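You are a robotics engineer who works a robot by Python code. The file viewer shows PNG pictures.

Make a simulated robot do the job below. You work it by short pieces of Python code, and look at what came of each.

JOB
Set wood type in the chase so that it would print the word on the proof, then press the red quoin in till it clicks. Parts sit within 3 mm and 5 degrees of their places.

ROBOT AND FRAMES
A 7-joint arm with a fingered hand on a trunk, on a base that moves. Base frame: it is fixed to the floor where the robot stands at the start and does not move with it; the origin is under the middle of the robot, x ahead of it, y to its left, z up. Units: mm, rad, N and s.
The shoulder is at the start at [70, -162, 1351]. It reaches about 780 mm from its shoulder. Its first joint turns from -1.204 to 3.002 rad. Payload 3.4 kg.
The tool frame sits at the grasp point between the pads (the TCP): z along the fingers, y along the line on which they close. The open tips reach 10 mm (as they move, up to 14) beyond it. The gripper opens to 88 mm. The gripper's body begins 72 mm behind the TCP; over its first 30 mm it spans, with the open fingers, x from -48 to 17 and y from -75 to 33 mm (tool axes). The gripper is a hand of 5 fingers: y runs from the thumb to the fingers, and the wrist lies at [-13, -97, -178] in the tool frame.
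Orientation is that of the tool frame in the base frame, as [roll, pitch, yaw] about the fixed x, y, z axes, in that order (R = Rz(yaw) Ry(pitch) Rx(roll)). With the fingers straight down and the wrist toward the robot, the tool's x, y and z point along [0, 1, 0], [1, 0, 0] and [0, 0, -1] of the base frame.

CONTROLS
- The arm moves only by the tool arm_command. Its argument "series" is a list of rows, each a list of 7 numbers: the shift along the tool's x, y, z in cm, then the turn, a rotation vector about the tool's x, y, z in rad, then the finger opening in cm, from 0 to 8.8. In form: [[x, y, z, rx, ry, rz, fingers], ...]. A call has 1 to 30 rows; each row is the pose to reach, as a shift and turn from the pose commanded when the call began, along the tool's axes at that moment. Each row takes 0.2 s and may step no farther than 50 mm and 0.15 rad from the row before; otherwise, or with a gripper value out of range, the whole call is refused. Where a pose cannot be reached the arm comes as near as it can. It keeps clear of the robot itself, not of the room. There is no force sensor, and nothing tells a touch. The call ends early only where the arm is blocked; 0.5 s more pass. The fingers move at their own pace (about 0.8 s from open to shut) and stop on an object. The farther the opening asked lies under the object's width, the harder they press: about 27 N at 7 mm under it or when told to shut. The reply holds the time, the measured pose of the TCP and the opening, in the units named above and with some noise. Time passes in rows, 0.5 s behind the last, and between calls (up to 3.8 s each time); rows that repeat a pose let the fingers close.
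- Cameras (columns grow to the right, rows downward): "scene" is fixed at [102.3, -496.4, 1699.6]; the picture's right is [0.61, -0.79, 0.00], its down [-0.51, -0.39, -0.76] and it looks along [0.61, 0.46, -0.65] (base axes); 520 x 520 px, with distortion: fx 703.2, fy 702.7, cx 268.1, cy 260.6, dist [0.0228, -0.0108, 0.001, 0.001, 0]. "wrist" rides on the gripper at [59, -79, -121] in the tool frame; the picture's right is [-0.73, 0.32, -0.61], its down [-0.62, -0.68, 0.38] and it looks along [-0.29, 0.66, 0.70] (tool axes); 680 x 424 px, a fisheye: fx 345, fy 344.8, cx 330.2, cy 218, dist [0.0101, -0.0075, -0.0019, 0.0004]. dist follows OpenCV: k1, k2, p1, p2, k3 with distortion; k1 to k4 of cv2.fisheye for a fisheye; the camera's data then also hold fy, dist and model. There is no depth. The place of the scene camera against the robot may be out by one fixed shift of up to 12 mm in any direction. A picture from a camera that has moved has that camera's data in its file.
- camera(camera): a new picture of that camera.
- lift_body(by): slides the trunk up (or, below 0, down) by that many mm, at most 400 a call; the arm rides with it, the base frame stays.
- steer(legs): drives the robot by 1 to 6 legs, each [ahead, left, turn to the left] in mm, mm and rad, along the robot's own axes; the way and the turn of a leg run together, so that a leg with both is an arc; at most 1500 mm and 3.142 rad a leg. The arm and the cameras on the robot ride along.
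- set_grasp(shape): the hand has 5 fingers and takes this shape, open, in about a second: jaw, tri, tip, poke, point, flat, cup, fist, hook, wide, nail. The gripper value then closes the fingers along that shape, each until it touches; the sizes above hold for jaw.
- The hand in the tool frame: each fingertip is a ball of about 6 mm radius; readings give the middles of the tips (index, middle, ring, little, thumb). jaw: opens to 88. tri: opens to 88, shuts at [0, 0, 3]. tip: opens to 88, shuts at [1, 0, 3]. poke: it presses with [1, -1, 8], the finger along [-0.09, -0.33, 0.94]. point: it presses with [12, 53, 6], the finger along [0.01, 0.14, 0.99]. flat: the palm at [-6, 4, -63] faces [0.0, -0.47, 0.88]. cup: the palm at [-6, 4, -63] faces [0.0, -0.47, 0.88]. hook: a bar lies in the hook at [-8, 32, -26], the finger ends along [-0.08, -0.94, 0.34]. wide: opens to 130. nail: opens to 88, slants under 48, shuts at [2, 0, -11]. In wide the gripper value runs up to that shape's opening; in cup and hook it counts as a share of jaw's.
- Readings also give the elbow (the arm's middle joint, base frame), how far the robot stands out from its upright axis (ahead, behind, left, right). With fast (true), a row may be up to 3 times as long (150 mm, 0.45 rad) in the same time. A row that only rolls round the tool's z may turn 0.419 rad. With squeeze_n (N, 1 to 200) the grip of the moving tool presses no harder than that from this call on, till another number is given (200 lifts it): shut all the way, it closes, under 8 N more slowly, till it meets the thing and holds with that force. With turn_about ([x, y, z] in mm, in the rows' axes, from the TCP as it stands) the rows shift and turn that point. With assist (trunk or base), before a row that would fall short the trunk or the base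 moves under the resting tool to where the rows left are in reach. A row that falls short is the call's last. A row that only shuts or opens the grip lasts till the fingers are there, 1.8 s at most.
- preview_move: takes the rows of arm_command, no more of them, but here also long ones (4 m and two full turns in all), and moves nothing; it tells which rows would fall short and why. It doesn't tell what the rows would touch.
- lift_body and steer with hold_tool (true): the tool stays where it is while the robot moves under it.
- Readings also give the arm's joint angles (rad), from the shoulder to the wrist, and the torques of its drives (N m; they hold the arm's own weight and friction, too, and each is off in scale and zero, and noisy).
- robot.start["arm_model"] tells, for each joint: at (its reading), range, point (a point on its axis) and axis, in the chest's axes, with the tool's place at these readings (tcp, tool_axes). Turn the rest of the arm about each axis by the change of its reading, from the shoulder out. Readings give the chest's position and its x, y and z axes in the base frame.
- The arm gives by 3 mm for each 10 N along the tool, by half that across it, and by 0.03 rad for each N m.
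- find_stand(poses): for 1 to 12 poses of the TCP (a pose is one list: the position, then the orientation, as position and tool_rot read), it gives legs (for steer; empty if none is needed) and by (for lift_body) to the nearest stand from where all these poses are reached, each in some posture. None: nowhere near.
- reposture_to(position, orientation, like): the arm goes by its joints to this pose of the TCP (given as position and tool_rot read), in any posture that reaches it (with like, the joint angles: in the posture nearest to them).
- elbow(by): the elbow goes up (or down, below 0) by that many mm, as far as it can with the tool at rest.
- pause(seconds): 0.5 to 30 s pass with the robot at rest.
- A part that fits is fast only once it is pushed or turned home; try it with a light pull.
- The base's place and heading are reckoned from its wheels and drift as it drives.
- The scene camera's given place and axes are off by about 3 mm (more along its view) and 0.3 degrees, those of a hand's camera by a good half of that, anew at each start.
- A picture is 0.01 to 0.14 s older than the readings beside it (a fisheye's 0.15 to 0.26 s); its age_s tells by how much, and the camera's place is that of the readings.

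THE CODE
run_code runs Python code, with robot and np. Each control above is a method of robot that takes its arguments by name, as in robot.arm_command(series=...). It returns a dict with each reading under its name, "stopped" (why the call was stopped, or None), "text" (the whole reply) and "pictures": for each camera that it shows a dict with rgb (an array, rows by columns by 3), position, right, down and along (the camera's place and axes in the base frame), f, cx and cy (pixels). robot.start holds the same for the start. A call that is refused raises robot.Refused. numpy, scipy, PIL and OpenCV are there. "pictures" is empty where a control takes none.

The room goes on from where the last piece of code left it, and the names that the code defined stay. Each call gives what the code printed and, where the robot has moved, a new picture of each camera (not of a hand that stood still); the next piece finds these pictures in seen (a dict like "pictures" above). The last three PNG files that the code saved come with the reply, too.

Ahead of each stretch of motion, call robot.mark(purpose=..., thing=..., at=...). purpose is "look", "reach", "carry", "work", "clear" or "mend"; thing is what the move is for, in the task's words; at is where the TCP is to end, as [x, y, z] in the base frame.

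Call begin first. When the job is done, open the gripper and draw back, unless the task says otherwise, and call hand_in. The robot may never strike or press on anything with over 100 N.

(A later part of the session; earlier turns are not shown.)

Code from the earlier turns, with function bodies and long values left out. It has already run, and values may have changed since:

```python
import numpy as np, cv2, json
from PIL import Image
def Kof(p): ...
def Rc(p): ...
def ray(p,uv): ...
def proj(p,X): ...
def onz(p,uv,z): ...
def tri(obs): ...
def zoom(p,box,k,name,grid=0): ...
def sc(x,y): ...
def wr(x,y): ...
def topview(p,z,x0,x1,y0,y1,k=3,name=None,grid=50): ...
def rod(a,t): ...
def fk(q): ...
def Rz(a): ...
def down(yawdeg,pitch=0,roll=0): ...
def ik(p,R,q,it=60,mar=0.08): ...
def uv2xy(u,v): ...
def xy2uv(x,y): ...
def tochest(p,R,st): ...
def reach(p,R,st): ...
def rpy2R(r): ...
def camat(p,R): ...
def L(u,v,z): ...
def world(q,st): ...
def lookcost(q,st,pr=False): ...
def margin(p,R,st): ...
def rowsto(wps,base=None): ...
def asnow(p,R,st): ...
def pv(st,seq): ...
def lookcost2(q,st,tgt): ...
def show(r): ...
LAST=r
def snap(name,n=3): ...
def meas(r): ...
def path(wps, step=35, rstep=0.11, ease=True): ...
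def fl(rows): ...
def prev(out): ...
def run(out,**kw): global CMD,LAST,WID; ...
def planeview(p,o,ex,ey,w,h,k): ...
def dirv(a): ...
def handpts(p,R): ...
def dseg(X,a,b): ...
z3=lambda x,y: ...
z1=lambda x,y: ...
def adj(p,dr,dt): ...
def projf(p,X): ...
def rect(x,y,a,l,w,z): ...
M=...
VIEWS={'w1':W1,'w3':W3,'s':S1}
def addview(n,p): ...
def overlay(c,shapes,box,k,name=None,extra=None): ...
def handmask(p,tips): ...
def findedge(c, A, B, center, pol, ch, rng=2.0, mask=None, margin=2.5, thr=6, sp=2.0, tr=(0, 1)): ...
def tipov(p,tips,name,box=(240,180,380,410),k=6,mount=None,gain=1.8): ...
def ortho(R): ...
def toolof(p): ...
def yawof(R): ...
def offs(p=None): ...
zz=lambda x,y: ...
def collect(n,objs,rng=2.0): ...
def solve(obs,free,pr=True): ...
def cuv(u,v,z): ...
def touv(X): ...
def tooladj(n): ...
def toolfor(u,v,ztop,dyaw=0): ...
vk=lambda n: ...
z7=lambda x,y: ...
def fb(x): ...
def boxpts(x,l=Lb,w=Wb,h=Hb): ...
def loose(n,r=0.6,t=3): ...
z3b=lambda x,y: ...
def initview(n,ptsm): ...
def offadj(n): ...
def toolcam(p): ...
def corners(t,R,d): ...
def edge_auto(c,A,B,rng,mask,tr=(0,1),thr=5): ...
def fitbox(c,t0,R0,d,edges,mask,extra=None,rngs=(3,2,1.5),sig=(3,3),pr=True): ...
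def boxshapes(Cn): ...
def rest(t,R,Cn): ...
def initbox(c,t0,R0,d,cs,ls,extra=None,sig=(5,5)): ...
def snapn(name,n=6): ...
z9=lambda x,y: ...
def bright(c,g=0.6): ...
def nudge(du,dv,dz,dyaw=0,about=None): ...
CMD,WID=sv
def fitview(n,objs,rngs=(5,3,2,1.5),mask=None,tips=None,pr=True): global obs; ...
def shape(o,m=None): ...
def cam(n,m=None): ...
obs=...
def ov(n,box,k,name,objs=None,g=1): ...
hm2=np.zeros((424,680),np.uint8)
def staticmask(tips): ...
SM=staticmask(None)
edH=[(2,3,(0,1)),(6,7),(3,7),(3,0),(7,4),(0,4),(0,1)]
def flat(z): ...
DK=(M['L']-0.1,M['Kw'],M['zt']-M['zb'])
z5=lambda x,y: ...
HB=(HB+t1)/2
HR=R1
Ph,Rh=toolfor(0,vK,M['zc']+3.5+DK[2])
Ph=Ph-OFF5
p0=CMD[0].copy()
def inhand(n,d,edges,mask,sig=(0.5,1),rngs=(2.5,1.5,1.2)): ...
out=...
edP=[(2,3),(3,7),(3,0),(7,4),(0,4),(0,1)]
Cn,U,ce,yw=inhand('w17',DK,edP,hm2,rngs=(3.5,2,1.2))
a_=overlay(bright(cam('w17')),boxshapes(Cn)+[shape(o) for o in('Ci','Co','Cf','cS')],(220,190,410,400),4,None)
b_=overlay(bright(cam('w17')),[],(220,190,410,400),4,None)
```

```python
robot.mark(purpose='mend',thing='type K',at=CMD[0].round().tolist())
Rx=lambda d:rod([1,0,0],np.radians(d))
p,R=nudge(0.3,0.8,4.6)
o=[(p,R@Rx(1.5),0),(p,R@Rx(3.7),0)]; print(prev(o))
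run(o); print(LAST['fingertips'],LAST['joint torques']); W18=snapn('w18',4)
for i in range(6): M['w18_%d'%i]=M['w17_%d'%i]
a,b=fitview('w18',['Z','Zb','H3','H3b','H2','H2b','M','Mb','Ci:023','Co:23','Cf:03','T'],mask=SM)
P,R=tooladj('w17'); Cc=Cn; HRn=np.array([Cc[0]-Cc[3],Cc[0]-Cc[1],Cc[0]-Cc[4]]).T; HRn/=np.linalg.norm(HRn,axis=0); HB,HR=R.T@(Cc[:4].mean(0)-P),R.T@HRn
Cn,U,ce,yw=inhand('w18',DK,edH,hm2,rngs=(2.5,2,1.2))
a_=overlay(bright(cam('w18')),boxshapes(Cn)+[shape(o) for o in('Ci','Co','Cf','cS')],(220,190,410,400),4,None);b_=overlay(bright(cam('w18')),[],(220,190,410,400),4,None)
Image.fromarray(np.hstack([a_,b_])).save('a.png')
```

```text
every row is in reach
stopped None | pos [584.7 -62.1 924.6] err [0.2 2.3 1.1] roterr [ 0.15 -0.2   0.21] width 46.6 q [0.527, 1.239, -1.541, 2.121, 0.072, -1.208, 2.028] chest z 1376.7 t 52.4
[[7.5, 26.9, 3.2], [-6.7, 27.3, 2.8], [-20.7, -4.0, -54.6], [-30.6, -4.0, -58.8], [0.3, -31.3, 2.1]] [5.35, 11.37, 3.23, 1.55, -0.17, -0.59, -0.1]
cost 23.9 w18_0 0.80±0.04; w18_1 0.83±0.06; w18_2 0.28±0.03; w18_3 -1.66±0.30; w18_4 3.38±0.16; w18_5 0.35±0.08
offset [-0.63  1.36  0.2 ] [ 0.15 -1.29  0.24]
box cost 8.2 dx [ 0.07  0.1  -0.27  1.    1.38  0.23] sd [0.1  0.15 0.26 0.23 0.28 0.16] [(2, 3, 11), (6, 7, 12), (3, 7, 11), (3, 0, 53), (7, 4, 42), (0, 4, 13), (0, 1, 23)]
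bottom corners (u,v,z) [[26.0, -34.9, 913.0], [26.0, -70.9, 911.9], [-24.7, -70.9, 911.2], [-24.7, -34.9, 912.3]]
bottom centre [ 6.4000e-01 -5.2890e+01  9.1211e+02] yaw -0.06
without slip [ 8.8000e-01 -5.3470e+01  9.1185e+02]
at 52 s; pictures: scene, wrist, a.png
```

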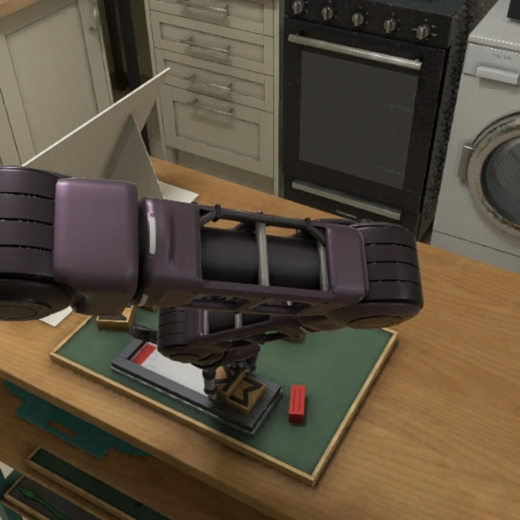

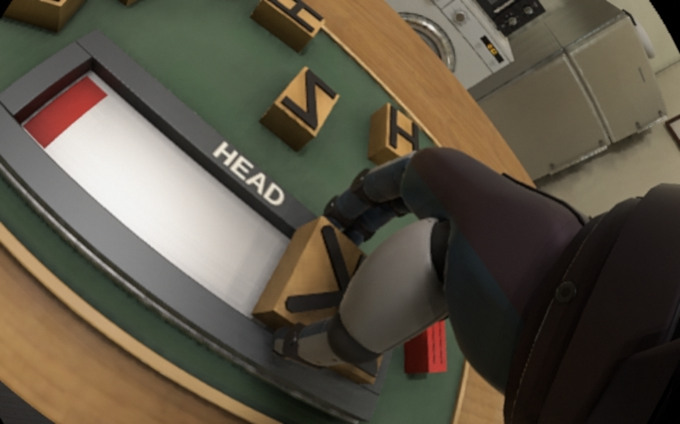

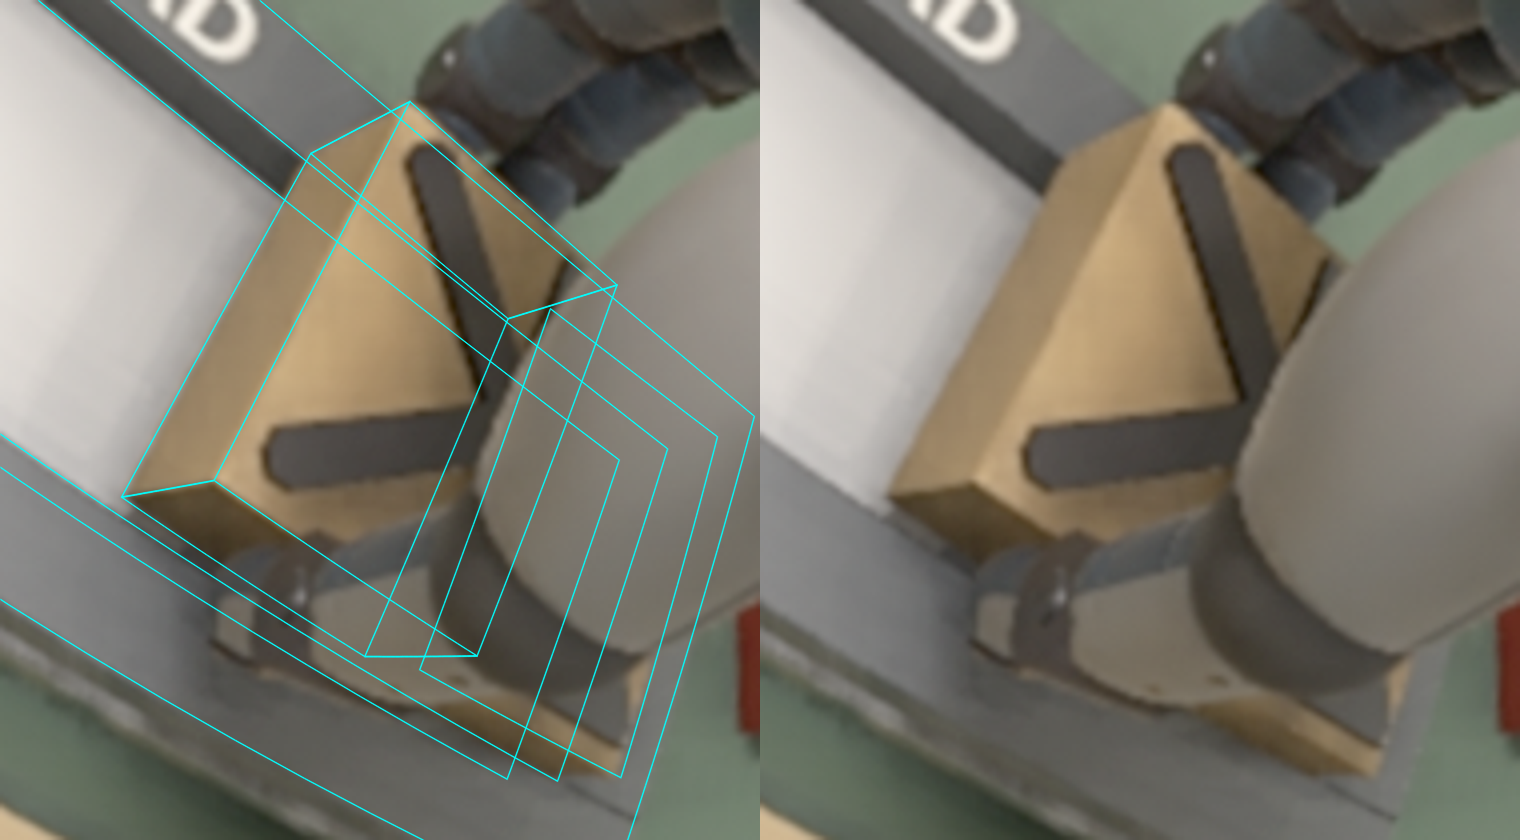

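```python
W19=snapn('w19',4); print(W19['position'],W18['position'],W19['age_s'],cv2.phaseCorrelate(W19['rgb'][20:300,20:240,0].astype(np.float32),W18['rgb'][20:300,20:240,0].astype(np.float32)))
for i in range(6): M['w19_%d'%i]=M['w18_%d'%i]
a,b=fitview('w19',['Z','Zb','H3','H3b','H2','H2b','M','Mb','Ci:023','Co:23','Cf:03','T'],mask=SM)
Cn,U,ce,yw=inhand('w19',DK,edH,hm2,rngs=(2.5,2,1.2))
a_=overlay(bright(cam('w19')),boxshapes(Cn)+[shape(o) for o in('Ci','Co','Cf','cS')],(220,190,410,400),4,None);b_=overlay(bright(cam('w19')),[],(220,190,410,400),4,None)
Image.fromarray(np.hstack([a_,b_])).save('a.png')
```

```text
[ 507.8   -8.5 1051. ] [ 507.8   -8.5 1051. ] 0.206 ((0.5014742038011661, 1.8197763438365655e-05), 1.0248438831611917)
cost 23.1 w19_0 0.80±0.04; w19_1 0.84±0.06; w19_2 0.28±0.03; w19_3 -1.68±0.29; w19_4 3.39±0.16; w19_5 0.34±0.08
offset [-0.63  1.36  0.19] [ 0.15 -1.3   0.23]
box cost 8.6 dx [ 0.08  0.09 -0.3   1.03  1.42  0.22] sd [0.1  0.15 0.26 0.23 0.28 0.16] [(2, 3, 11), (6, 7, 12), (3, 7, 11), (3, 0, 53), (7, 4, 42), (0, 4, 14), (0, 1, 23)]
bottom corners (u,v,z) [[26.0, -34.9, 913.0], [26.0, -70.9, 911.9], [-24.7, -70.8, 911.2], [-24.7, -34.8, 912.3]]
bottom centre [ 6.2000e-01 -5.2860e+01  9.1213e+02] yaw -0.05
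without slip [ 8.8000e-01 -5.3460e+01  9.1184e+02]
at 52 s; pictures: a.png
```

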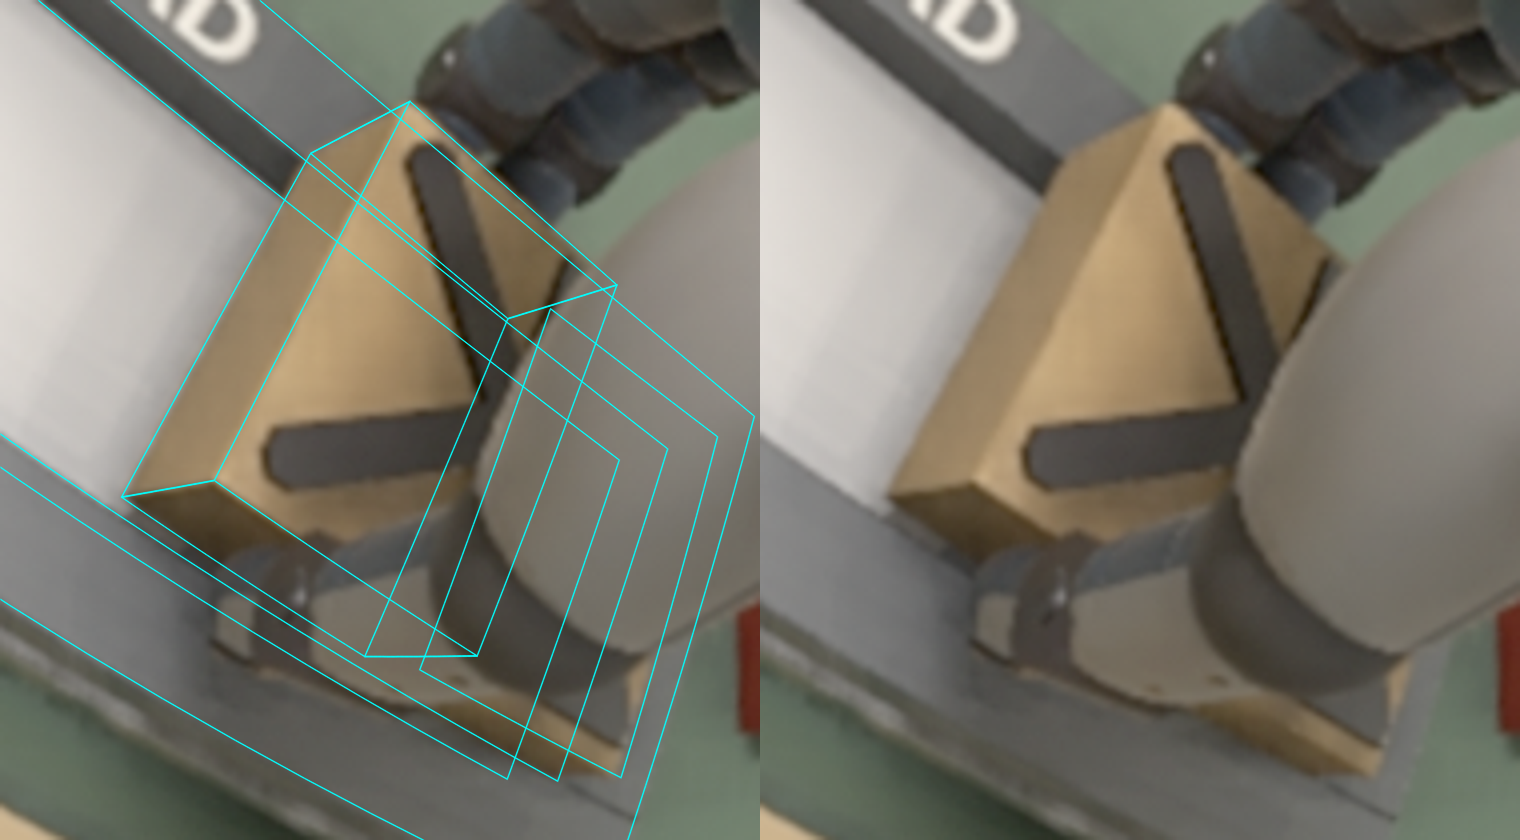

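```python
r=robot.pause(seconds=0.5); print(r['position'],r['joint torques'],r['joint angles'])
W19=snapn('w19',4); print(W19['position'],W18['position'])
for i in range(6): M['w19_%d'%i]=M['w17_%d'%i]
a,b=fitview('w19',['Z','Zb','H3','H3b','H2','H2b','M','Mb','Ci:023','Co:23','Cf:03','T'],mask=SM)
Cn,U,ce,yw=inhand('w19',DK,edH,hm2,rngs=(2.5,2,1.2))
a_=overlay(bright(cam('w19')),boxshapes(Cn)+[shape(o) for o in('Ci','Co','Cf','cS')],(220,190,410,400),4,None);b_=overlay(bright(cam('w19')),[],(220,190,410,400),4,None)
Image.fromarray(np.hstack([a_,b_])).save('a.png')
```

```text
[584.4, -62.2, 924.3] [4.52, 10.05, 2.77, 1.87, -0.15, -0.75, -0.05] [0.527, 1.237, -1.541, 2.121, 0.07, -1.21, 2.03]
[ 507.6   -8.4 1050.8] [ 507.8   -8.5 1051. ]
cost 17.3 w19_0 -0.08±0.04; w19_1 -0.09±0.07; w19_2 -0.07±0.03; w19_3 0.88±0.32; w19_4 0.66±0.17; w19_5 0.45±0.08
offset [-0.85  1.5   0.54] [0.1  0.04 0.23]
box cost 9.1 dx [ 0.06  0.13 -0.22  0.97  1.12  0.23] sd [0.1  0.15 0.26 0.23 0.29 0.16] [(2, 3, 11), (6, 7, 11), (3, 7, 11), (3, 0, 53), (7, 4, 42), (0, 4, 13), (0, 1, 23)]
bottom corners (u,v,z) [[25.6, -34.8, 912.7], [25.5, -70.8, 911.8], [-25.2, -70.8, 912.2], [-25.1, -34.8, 913.1]]
bottom centre [ 2.0000e-01 -5.2810e+01  9.1244e+02] yaw -0.05
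without slip [ 4.0000e-01 -5.3280e+01  9.1223e+02]
at 53 s; pictures: scene, wrist, a.png
```

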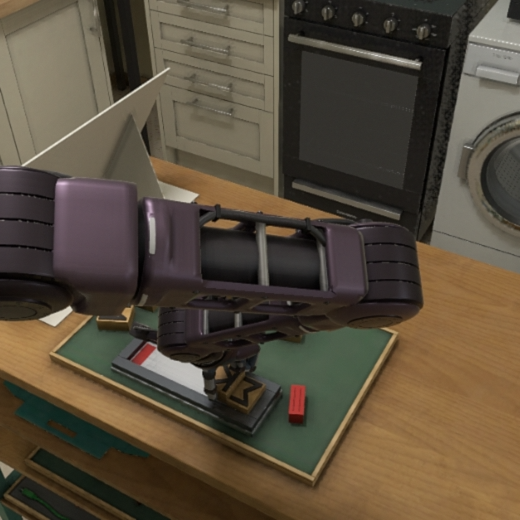

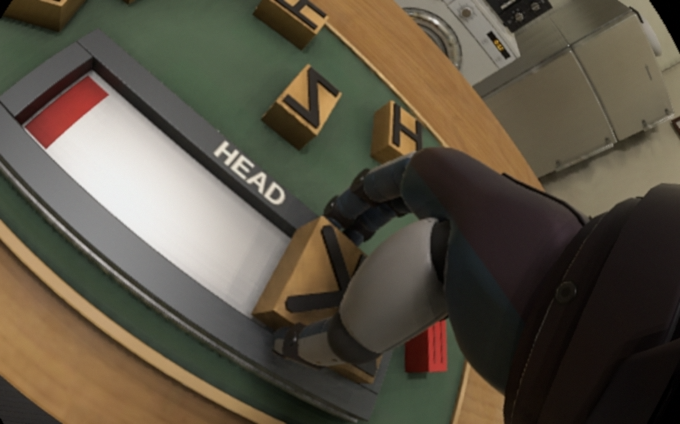

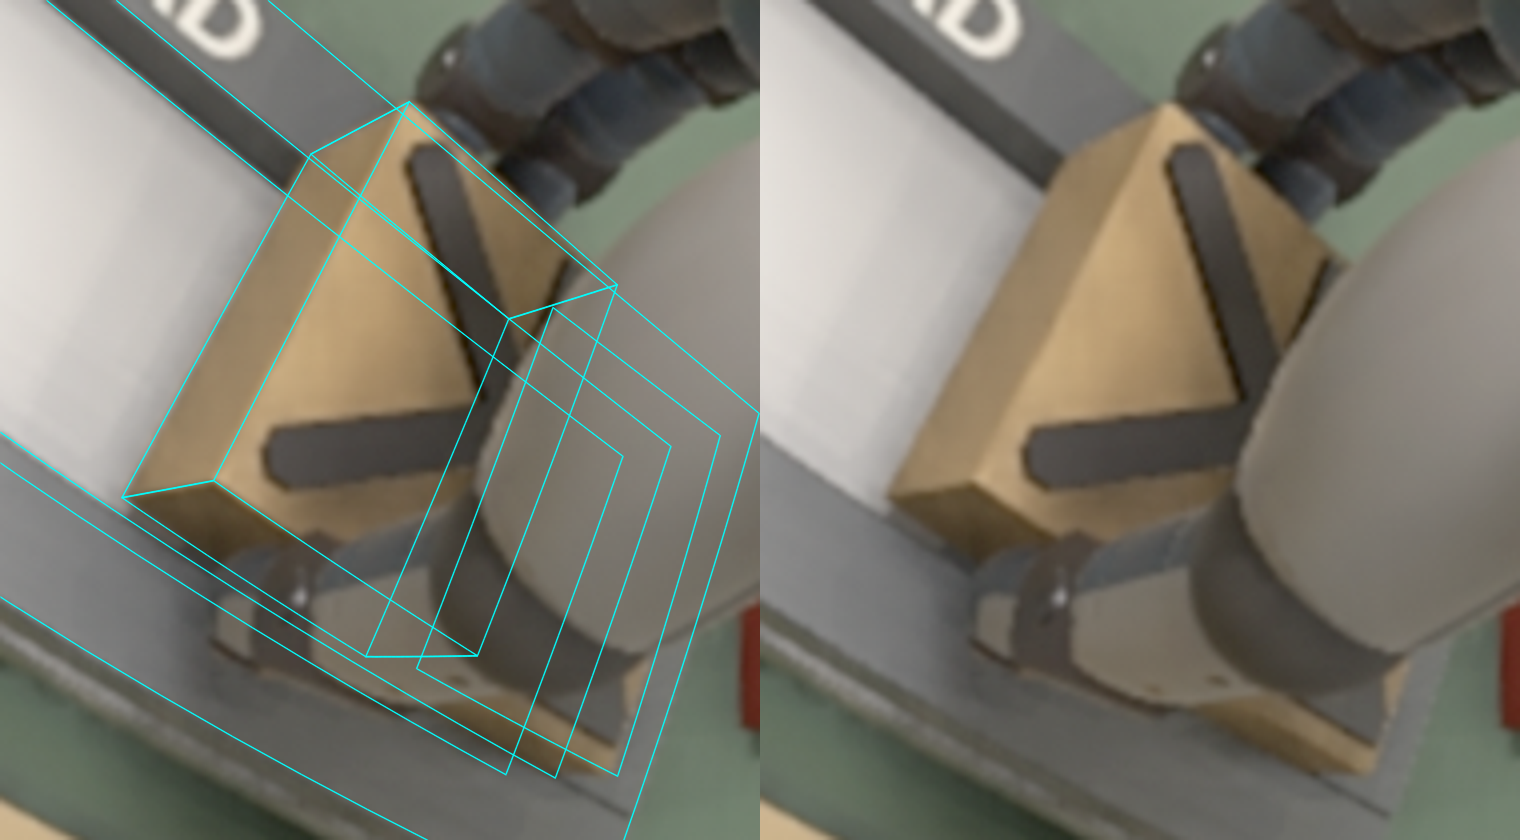

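```python
robot.mark(purpose='carry',thing='type K',at=(CMD[0]-[0,0,5]).round().tolist())
HB0,HR0=HB.copy(),HR.copy()
run([(*nudge(-0.35,0,-2.3),0),(*nudge(-0.35,-0.4,-4.6),0),(*nudge(-0.35,-0.4,-4.6),0)]); print(LAST['fingertips'],LAST['joint torques']); W20=snapn('w20',4)
for i in range(6): M['w20_%d'%i]=M['w19_%d'%i]
PO=['Z','Zb','H3','H3b','H2','H2b','M','Mb','Ci:023','Co:23','Cf:03','T']
a,b=fitview('w20',PO,mask=SM)
Cn,U,ce,yw=inhand('w20',DK,edP,hm2,rngs=(3,2,1.2))
def two(n,Cn,extra=('cS',),box=(220,190,410,400),name='a.png'):
    a_=overlay(bright(cam(n)),boxshapes(Cn)+[shape(o) for o in('Ci','Co','Cf')+tuple(extra)],box,4,None);b_=overlay(bright(cam(n)),[],box,4,None)
    Image.fromarray(np.hstack([a_,b_])).save(name)
two('w20',Cn)
```

```text
stopped None | pos [582.4 -61.9 921.4] err [-1.8  2.9  2.5] roterr [ 0.18 -0.49  0.28] width 46.6 q [0.522, 1.236, -1.539, 2.112, 0.059, -1.204, 2.037] chest z 1378.0 t 53.5
[[7.5, 26.9, 3.2], [-7.4, 27.3, 3.4], [-20.7, -4.0, -54.6], [-30.6, -4.0, -58.8], [-0.2, -31.7, 2.5]] [2.18, 10.11, 0.9, 0.55, 0.63, -0.58, -0.14]
cost 20.0 w20_0 -0.22±0.04; w20_1 -0.14±0.07; w20_2 -0.23±0.03; w20_3 0.11±0.32; w20_4 0.81±0.17; w20_5 -0.93±0.08
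offset [-0.86  1.88  3.7 ] [ 0.14 -0.19  0.24]
box cost 6.7 dx [ 0.42  0.31 -0.05  0.82  0.    0.15] sd [0.14 0.22 0.35 0.32 0.28 0.17] [(2, 3, 12), (3, 7, 11), (3, 0, 51), (7, 4, 43), (0, 4, 13), (0, 1, 24)]
bottom corners (u,v,z) [[25.5, -34.8, 910.9], [25.6, -70.8, 910.6], [-25.2, -71.0, 910.7], [-25.2, -34.9, 911.0]]
bottom centre [ 1.600e-01 -5.287e+01  9.108e+02] yaw 0.13
without slip [ 1.3000e-01 -5.3290e+01  9.1078e+02]
at 54 s; pictures: scene, wrist, a.png
```

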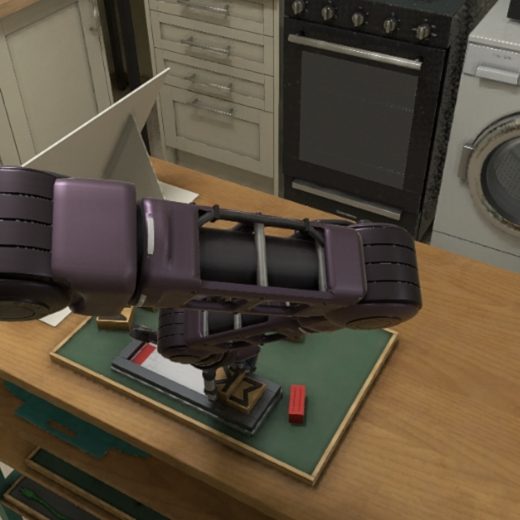

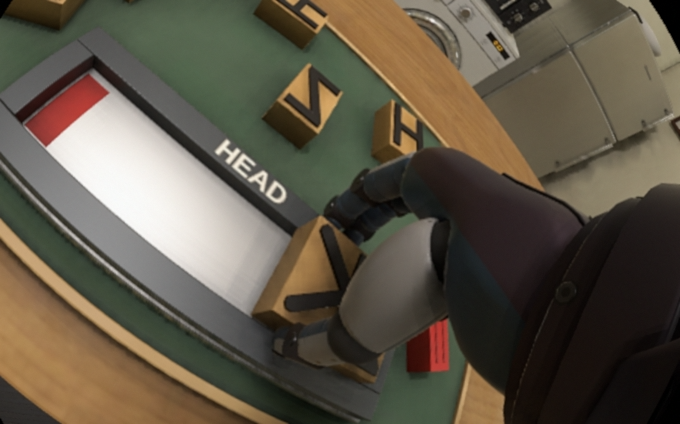

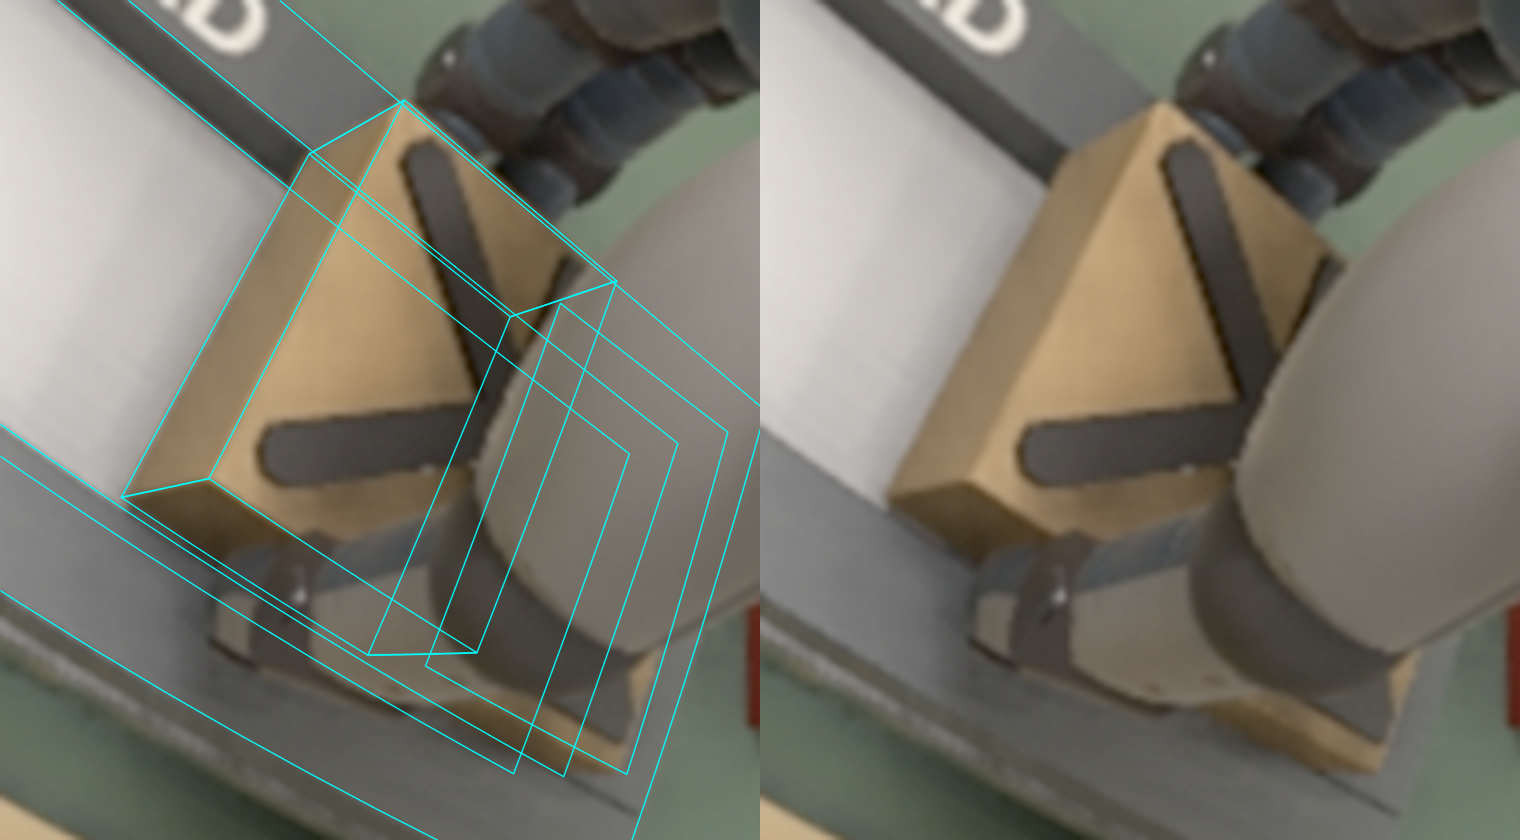

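```python
robot.mark(purpose='mend',thing='type K',at=CMD[0].round().tolist())
p1,R=nudge(0,0.3,3.8); p2,_=nudge(-1.0,0.3,3.0); p3,_=nudge(-2.0,0,2.6)
o=[(p1,R@Rx(-2),0),(p2,R@Rx(-4.5),0),(p3,R@Rx(-4.5),0),(p3,R@Rx(-4.5),0)]; print(prev(o))
run(o); print(LAST['fingertips'],LAST['joint torques']); W21=snapn('w21',4)
for i in range(6): M['w21_%d'%i]=M['w20_%d'%i]
a,b=fitview('w21',PO,mask=SM)
Cn,U,ce,yw=inhand('w21',DK,edP,hm2,rngs=(3,2,1.2)); two('w21',Cn)
```

```text
every row is in reach
stopped None | pos [582.4 -62.7 921.8] err [0.2 2.4 0.3] roterr [0.05 0.15 0.21] width 46.2 q [0.487, 1.216, -1.548, 2.128, -0.045, -1.272, 2.086] chest z 1377.4 t 54.4
[[7.3, 28.3, 2.0], [-7.4, 28.0, 3.3], [-20.7, -4.0, -54.6], [-30.6, -4.0, -58.8], [0.1, -30.9, 3.1]] [3.16, 10.67, 1.65, 2.3, 0.15, -0.79, -0.09]
cost 26.9 w21_0 -0.08±0.04; w21_1 -0.07±0.06; w21_2 -0.18±0.03; w21_3 0.81±0.28; w21_4 0.97±0.16; w21_5 0.57±0.08
offset [0.26 1.87 0.71] [-0.03  0.43  0.19]
box cost 7.5 dx [ 0.27  0.38 -0.12  1.17  1.03  0.22] sd [0.14 0.22 0.34 0.32 0.28 0.17] [(2, 3, 12), (3, 7, 11), (3, 0, 52), (7, 4, 41), (0, 4, 13), (0, 1, 24)]
bottom corners (u,v,z) [[25.3, -34.8, 912.3], [25.4, -70.8, 911.5], [-25.3, -70.9, 908.4], [-25.3, -34.8, 909.3]]
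bottom centre [ 2.0000e-02 -5.2830e+01  9.1037e+02] yaw 0.01
without slip [ 5.0000e-02 -5.3480e+01  9.1028e+02]
at 54 s; pictures: scene, wrist, a.png
```

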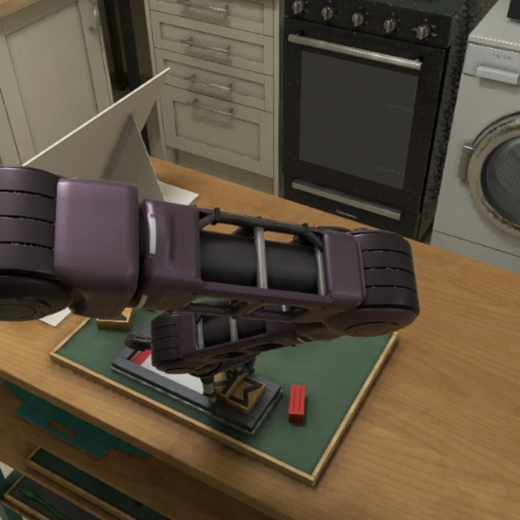

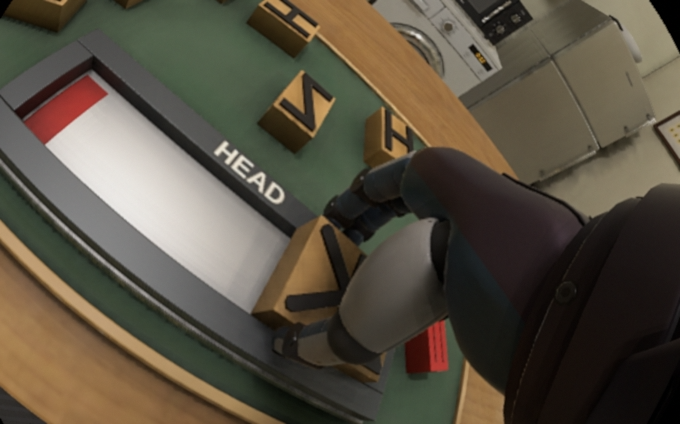

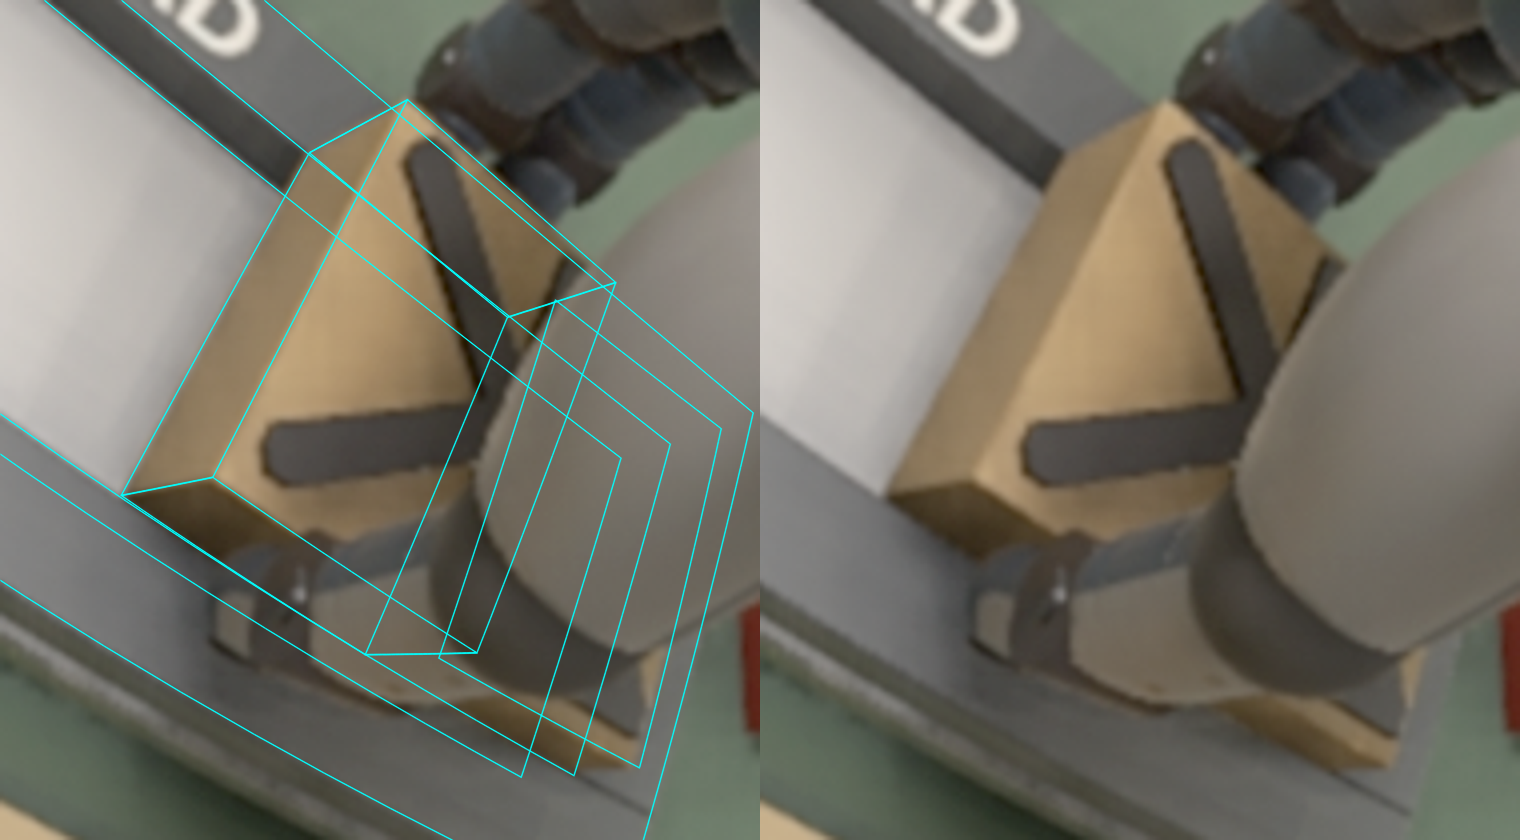

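```python
robot.mark(purpose='clear',thing='type K',at=(CMD[0]+[0,0,30]).round().tolist())
p,R=CMD
run([(p,R,56),(p,R,56)]); print(LAST['fingertips'],LAST['joint torques']); W22=snapn('w22',4)
for i in range(6): M['w22_%d'%i]=M['w21_%d'%i]
a,b=fitview('w22',PO,mask=SM)
M.update(cKu=0.,cKv=-53.,cKa=0.)
two('w22',corners(cuv(0,-53,M['zs']),Rz(np.radians(M['Ca'])),DK))
```

```text
stopped None | pos [582.1 -63.5 921.6] err [-0.1  1.6  0.1] roterr [-0.06  0.14  0.21] width 57.1 q [0.483, 1.216, -1.55, 2.126, -0.047, -1.272, 2.087] chest z 1377.4 t 56.0
[[7.6, 32.9, 3.0], [-7.1, 33.9, 3.6], [-20.7, -5.9, -47.2], [-31.0, -5.8, -54.2], [0.4, -34.9, 3.1]] [5.42, 9.19, 3.22, 2.33, -0.39, -0.34, 0.0]
cost 20.2 w22_0 -0.02±0.04; w22_1 -0.08±0.07; w22_2 -0.05±0.03; w22_3 0.06±0.30; w22_4 1.45±0.17; w22_5 0.38±0.08
offset [-1.63  0.03 -0.13] [0.01 0.36 0.16]
at 56 s; pictures: scene, wrist, a.png
```

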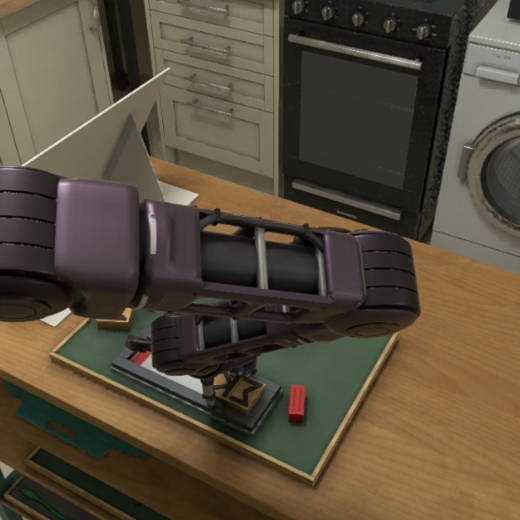

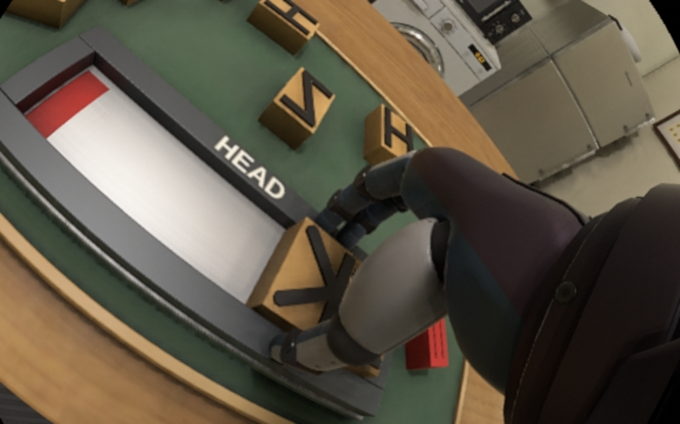

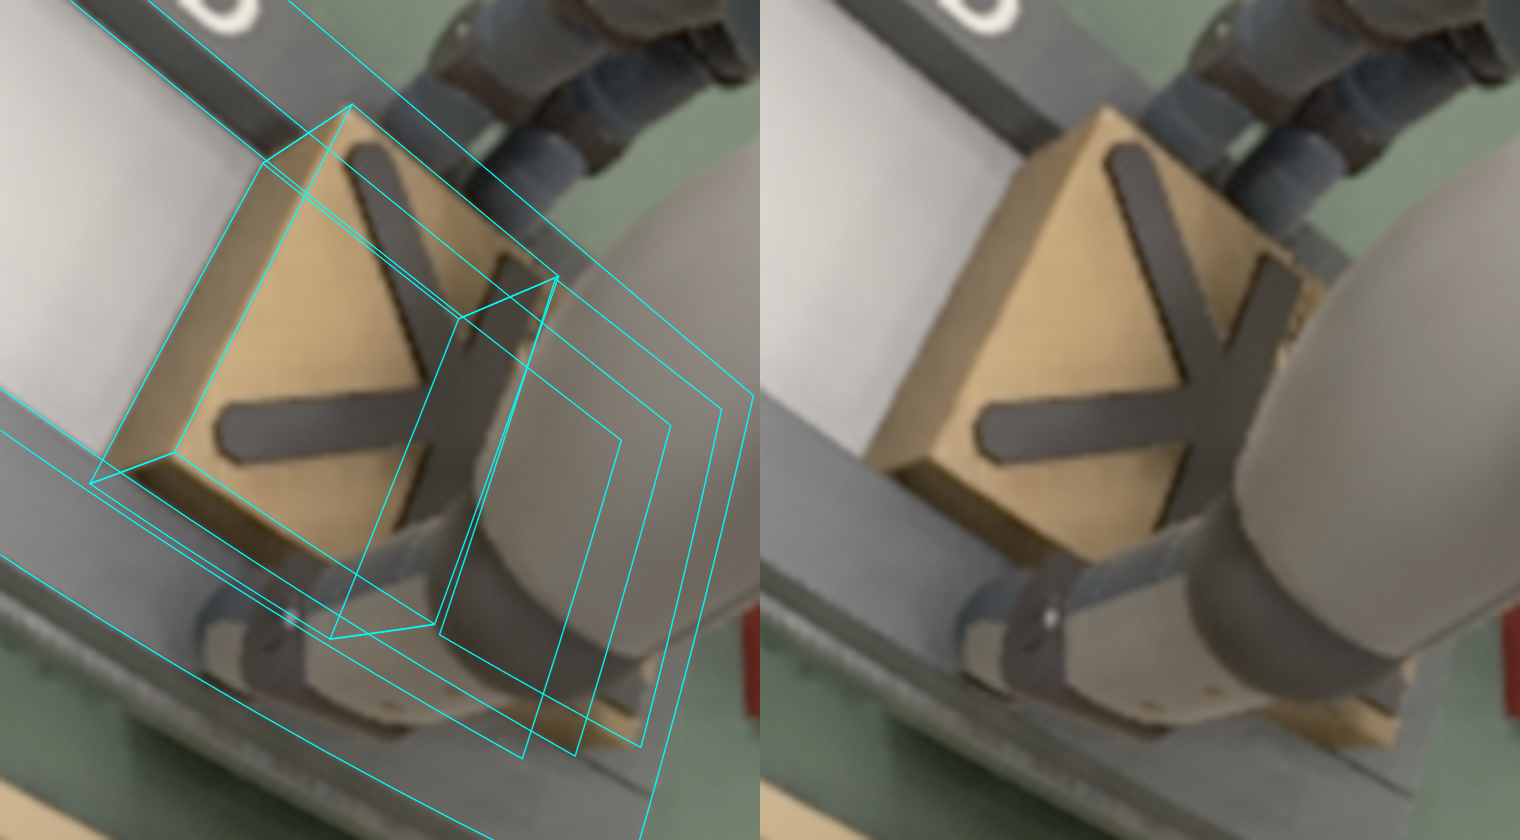

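```python
M.update(cKv=-52.8,cSv=-87.7)
p,R=CMD
OFFG=np.array([-0.8,0.8,0.2])
def grasp_pose(o,depth=5.0,yaw=None,z=None):
    Rg=down(M[o+'a'] if yaw is None else yaw); return np.array([M[o+'x'],M[o+'y'],(z or M['zt'])-depth])-Rg@[0,-1.5,0],Rg
G,Rg=grasp_pose('H3'); G=G-OFFG
run([(p+[0,0,8],R,57),(p+[0,0,22],R,60)])
robot.mark(purpose='reach',thing='type H',at=G.round().tolist())
out=path([(p*0.85+G*0.15+[0,0,36],down(9),64),(p*0.15+G*0.85+[0,0,42],down(21),64),(G+[0,0,22],Rg,64),(G,Rg,64)],step=22)
out+=[(G,Rg,64),(G,Rg,0)]
print(prev(out),[x[0].round().tolist() for x in out])
if prev(out).startswith('every'):
    run(out,squeeze_n=6); print(LAST['fingertips']); W23=snapn('w23',4); T23=LAST['fingertips']
    for i in range(6): M['w23_%d'%i]=0.
    a,b=fitview('w23',['Z','Zb','H2','H2b','M','Mb','N','T'],mask=SM)
    DH=(M['L']-0.1,38.3,M['zt']-M['zb'])
    c=bright(cam('w23'))
    t0,R0,U=fitbox(c,np.array([M['H3x'],M['H3y'],M['zt']]),Rz(np.radians(M['H3a'])),DH,edH,hm2,flat(M['zt']),rngs=(5,3,1.5,1.2))
    P,R=tooladj('w23'); HB,HR=R.T@(t0-P),R.T@R0; print(HB.round(2),'tips',((np.array(T23)[[0,1,4]]-HB)@HR).round(1))
    overlay(c,boxshapes(corners(t0,R0,DH))+[shape(o) for o in('Z','H2','M','T')],(0,0,440,424),3,'a.png',np.vstack([o[4] for o in obs]+[U]));
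```

```text
stopped None | pos [582.1 -64.1 943.5] err [-0.1  1.  -0. ] roterr [-0.06  0.14  0.21] width 60.8 q [0.536, 1.258, -1.573, 2.199, -0.014, -1.304, 2.073] chest z 1380.5 t 56.9
every row is in reach [[592.0, -65.0, 950.0], [612.0, -65.0, 955.0], [634.0, -65.0, 955.0], [657.0, -65.0, 955.0], [680.0, -65.0, 954.0], [702.0, -65.0, 953.0], [722.0, -66.0, 952.0], [742.0, -66.0, 939.0], [746.0, -66.0, 920.0], [746.0, -66.0, 908.0], [746.0, -66.0, 908.0], [746.0, -66.0, 908.0]]
stopped None | pos [746.3 -64.  908.1] err [-0.   1.6  0.1] roterr [-0.22 -0.06  0.02] width 47.9 q [0.682, 1.204, -1.492, 1.508, 0.264, -0.506, 1.532] chest z 1379.5 t 60.7
[[6.6, 26.9, 3.9], [-8.1, 26.9, 3.8], [-20.6, -6.2, -48.2], [-31.0, -7.2, -53.1], [-0.4, -32.5, 2.7]]
cost 11.4 w23_0 -0.07±0.08; w23_1 -0.25±0.07; w23_2 -0.24±0.07; w23_3 1.90±0.26; w23_4 0.66±0.23; w23_5 0.16±0.19
offset [-0.45  1.19  0.67] [-0.32  0.35  0.12]
box cost 7.9 dx [-1.9  -1.28  0.1  -0.    0.02  0.12] sd [0.1  0.06 0.14 0.23 0.2  0.13] [(2, 3, 11), (6, 7, 14), (3, 7, 11), (3, 0, 51), (7, 4, 47), (0, 4, 13), (0, 1, 26)]
[-0.66 -4.26 -4.6 ] tips [[ 31.1   7.2  -8.8]
 [ 31.1  -7.5  -8.6]
 [-28.3   0.2  -7.1]]
at 61 s; pictures: scene, wrist, a.png
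```

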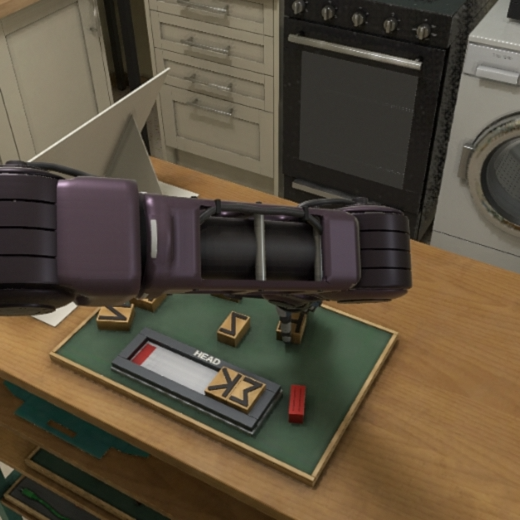

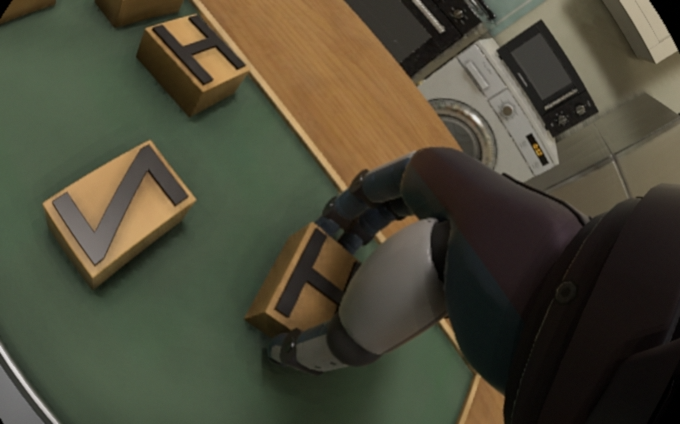

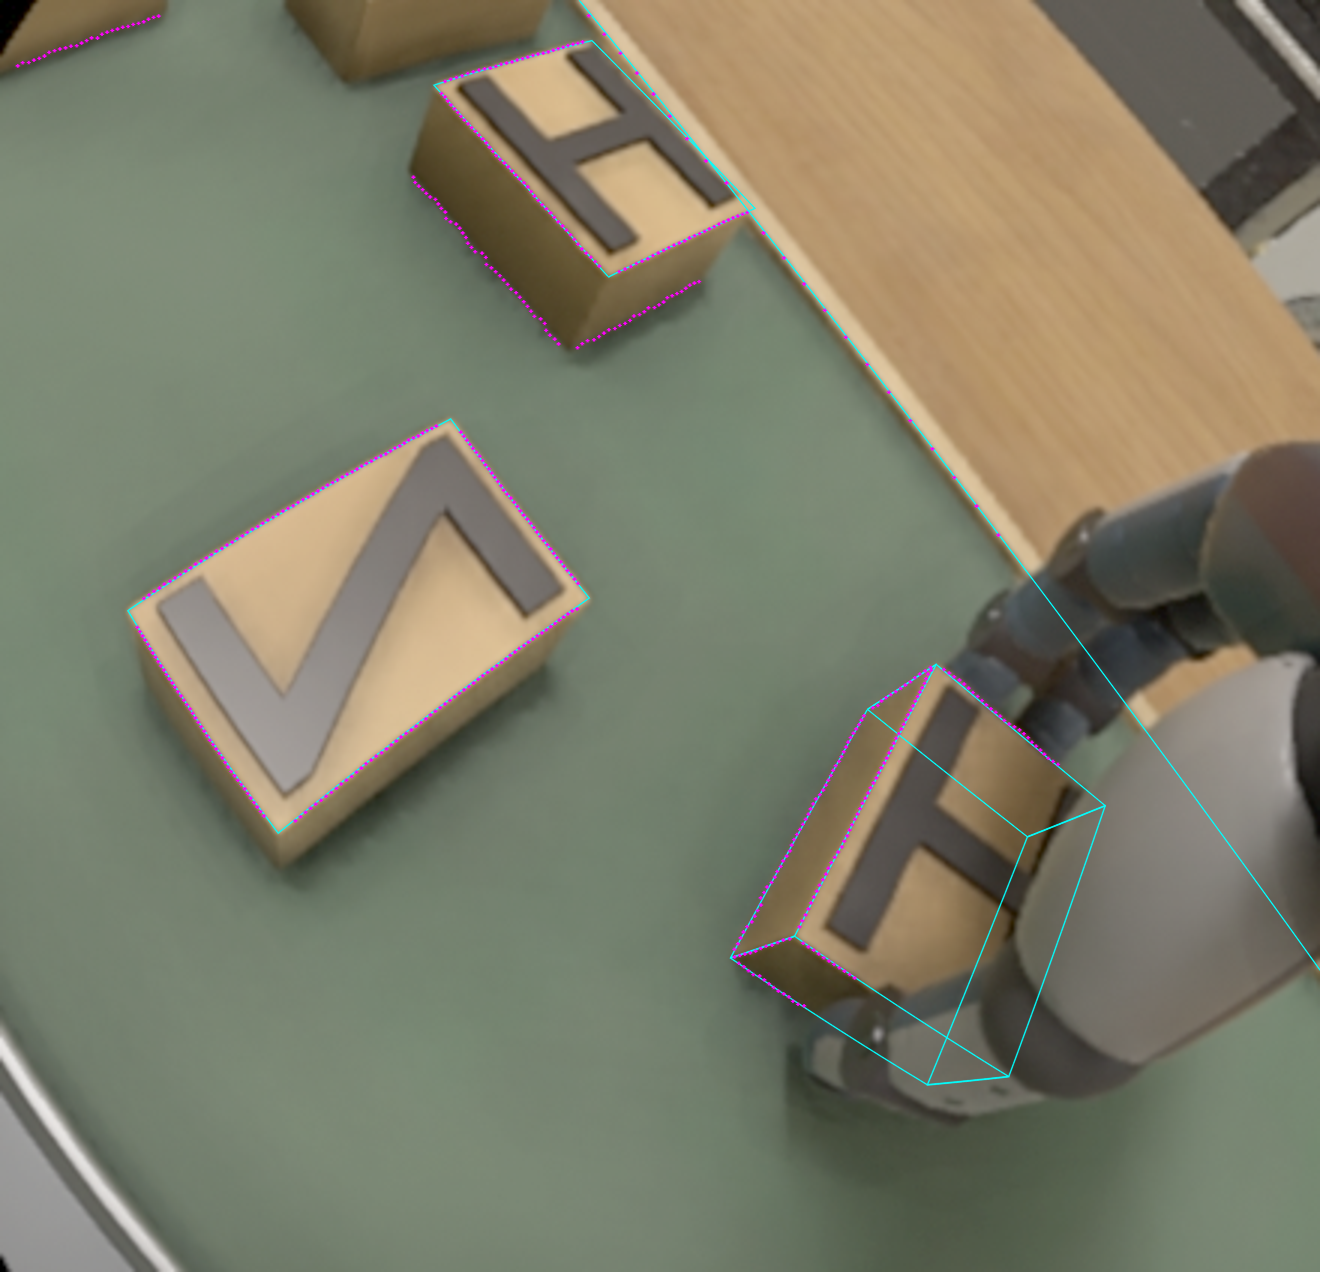

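```python
robot.mark(purpose='carry',thing='type H',at=cuv(0,-15,920).round().tolist())
p0=CMD[0].copy(); run([(p0+[0,0,d],CMD[1],0) for d in (3,8,14)]); print(LAST['fingertips'])
W24=snapn('w24',4)
t1,R1,U=fitbox(bright(toolcam(W24)),HB,HR,DH,edH,hm2,sig=(1,2),rngs=(3,1.5,1.2))
a_=overlay(bright(toolcam(W23)),boxshapes(corners(HB,HR,DH)),(230,190,380,370),5,None)
b_=overlay(bright(toolcam(W24)),boxshapes(corners(HB,HR,DH)),(230,190,380,370),5,None,U)
Image.fromarray(np.hstack([a_,b_])).save('a.png')
```

```text
stopped None | pos [746.2 -64.3 922.9] err [-0.1  1.3  0.9] roterr [-0.22 -0.06  0.02] width 45.4 q [0.705, 1.236, -1.494, 1.559, 0.3, -0.531, 1.499] chest z 1379.5 t 61.7
[[6.6, 26.9, 3.9], [-8.5, 26.7, 2.8], [-20.8, -5.5, -52.9], [-29.9, -7.4, -58.5], [0.6, -33.0, 1.7]]
box cost 15.8 dx [-0.64  1.59  1.64 -1.93 -0.57 -0.56] sd [0.13 0.19 0.37 0.26 0.31 0.17] [(2, 3, 3), (6, 7, 13), (3, 7, 9), (3, 0, 50), (7, 4, 47), (0, 4, 13), (0, 1, 16)]
at 62 s; pictures: scene, wrist, a.png
```

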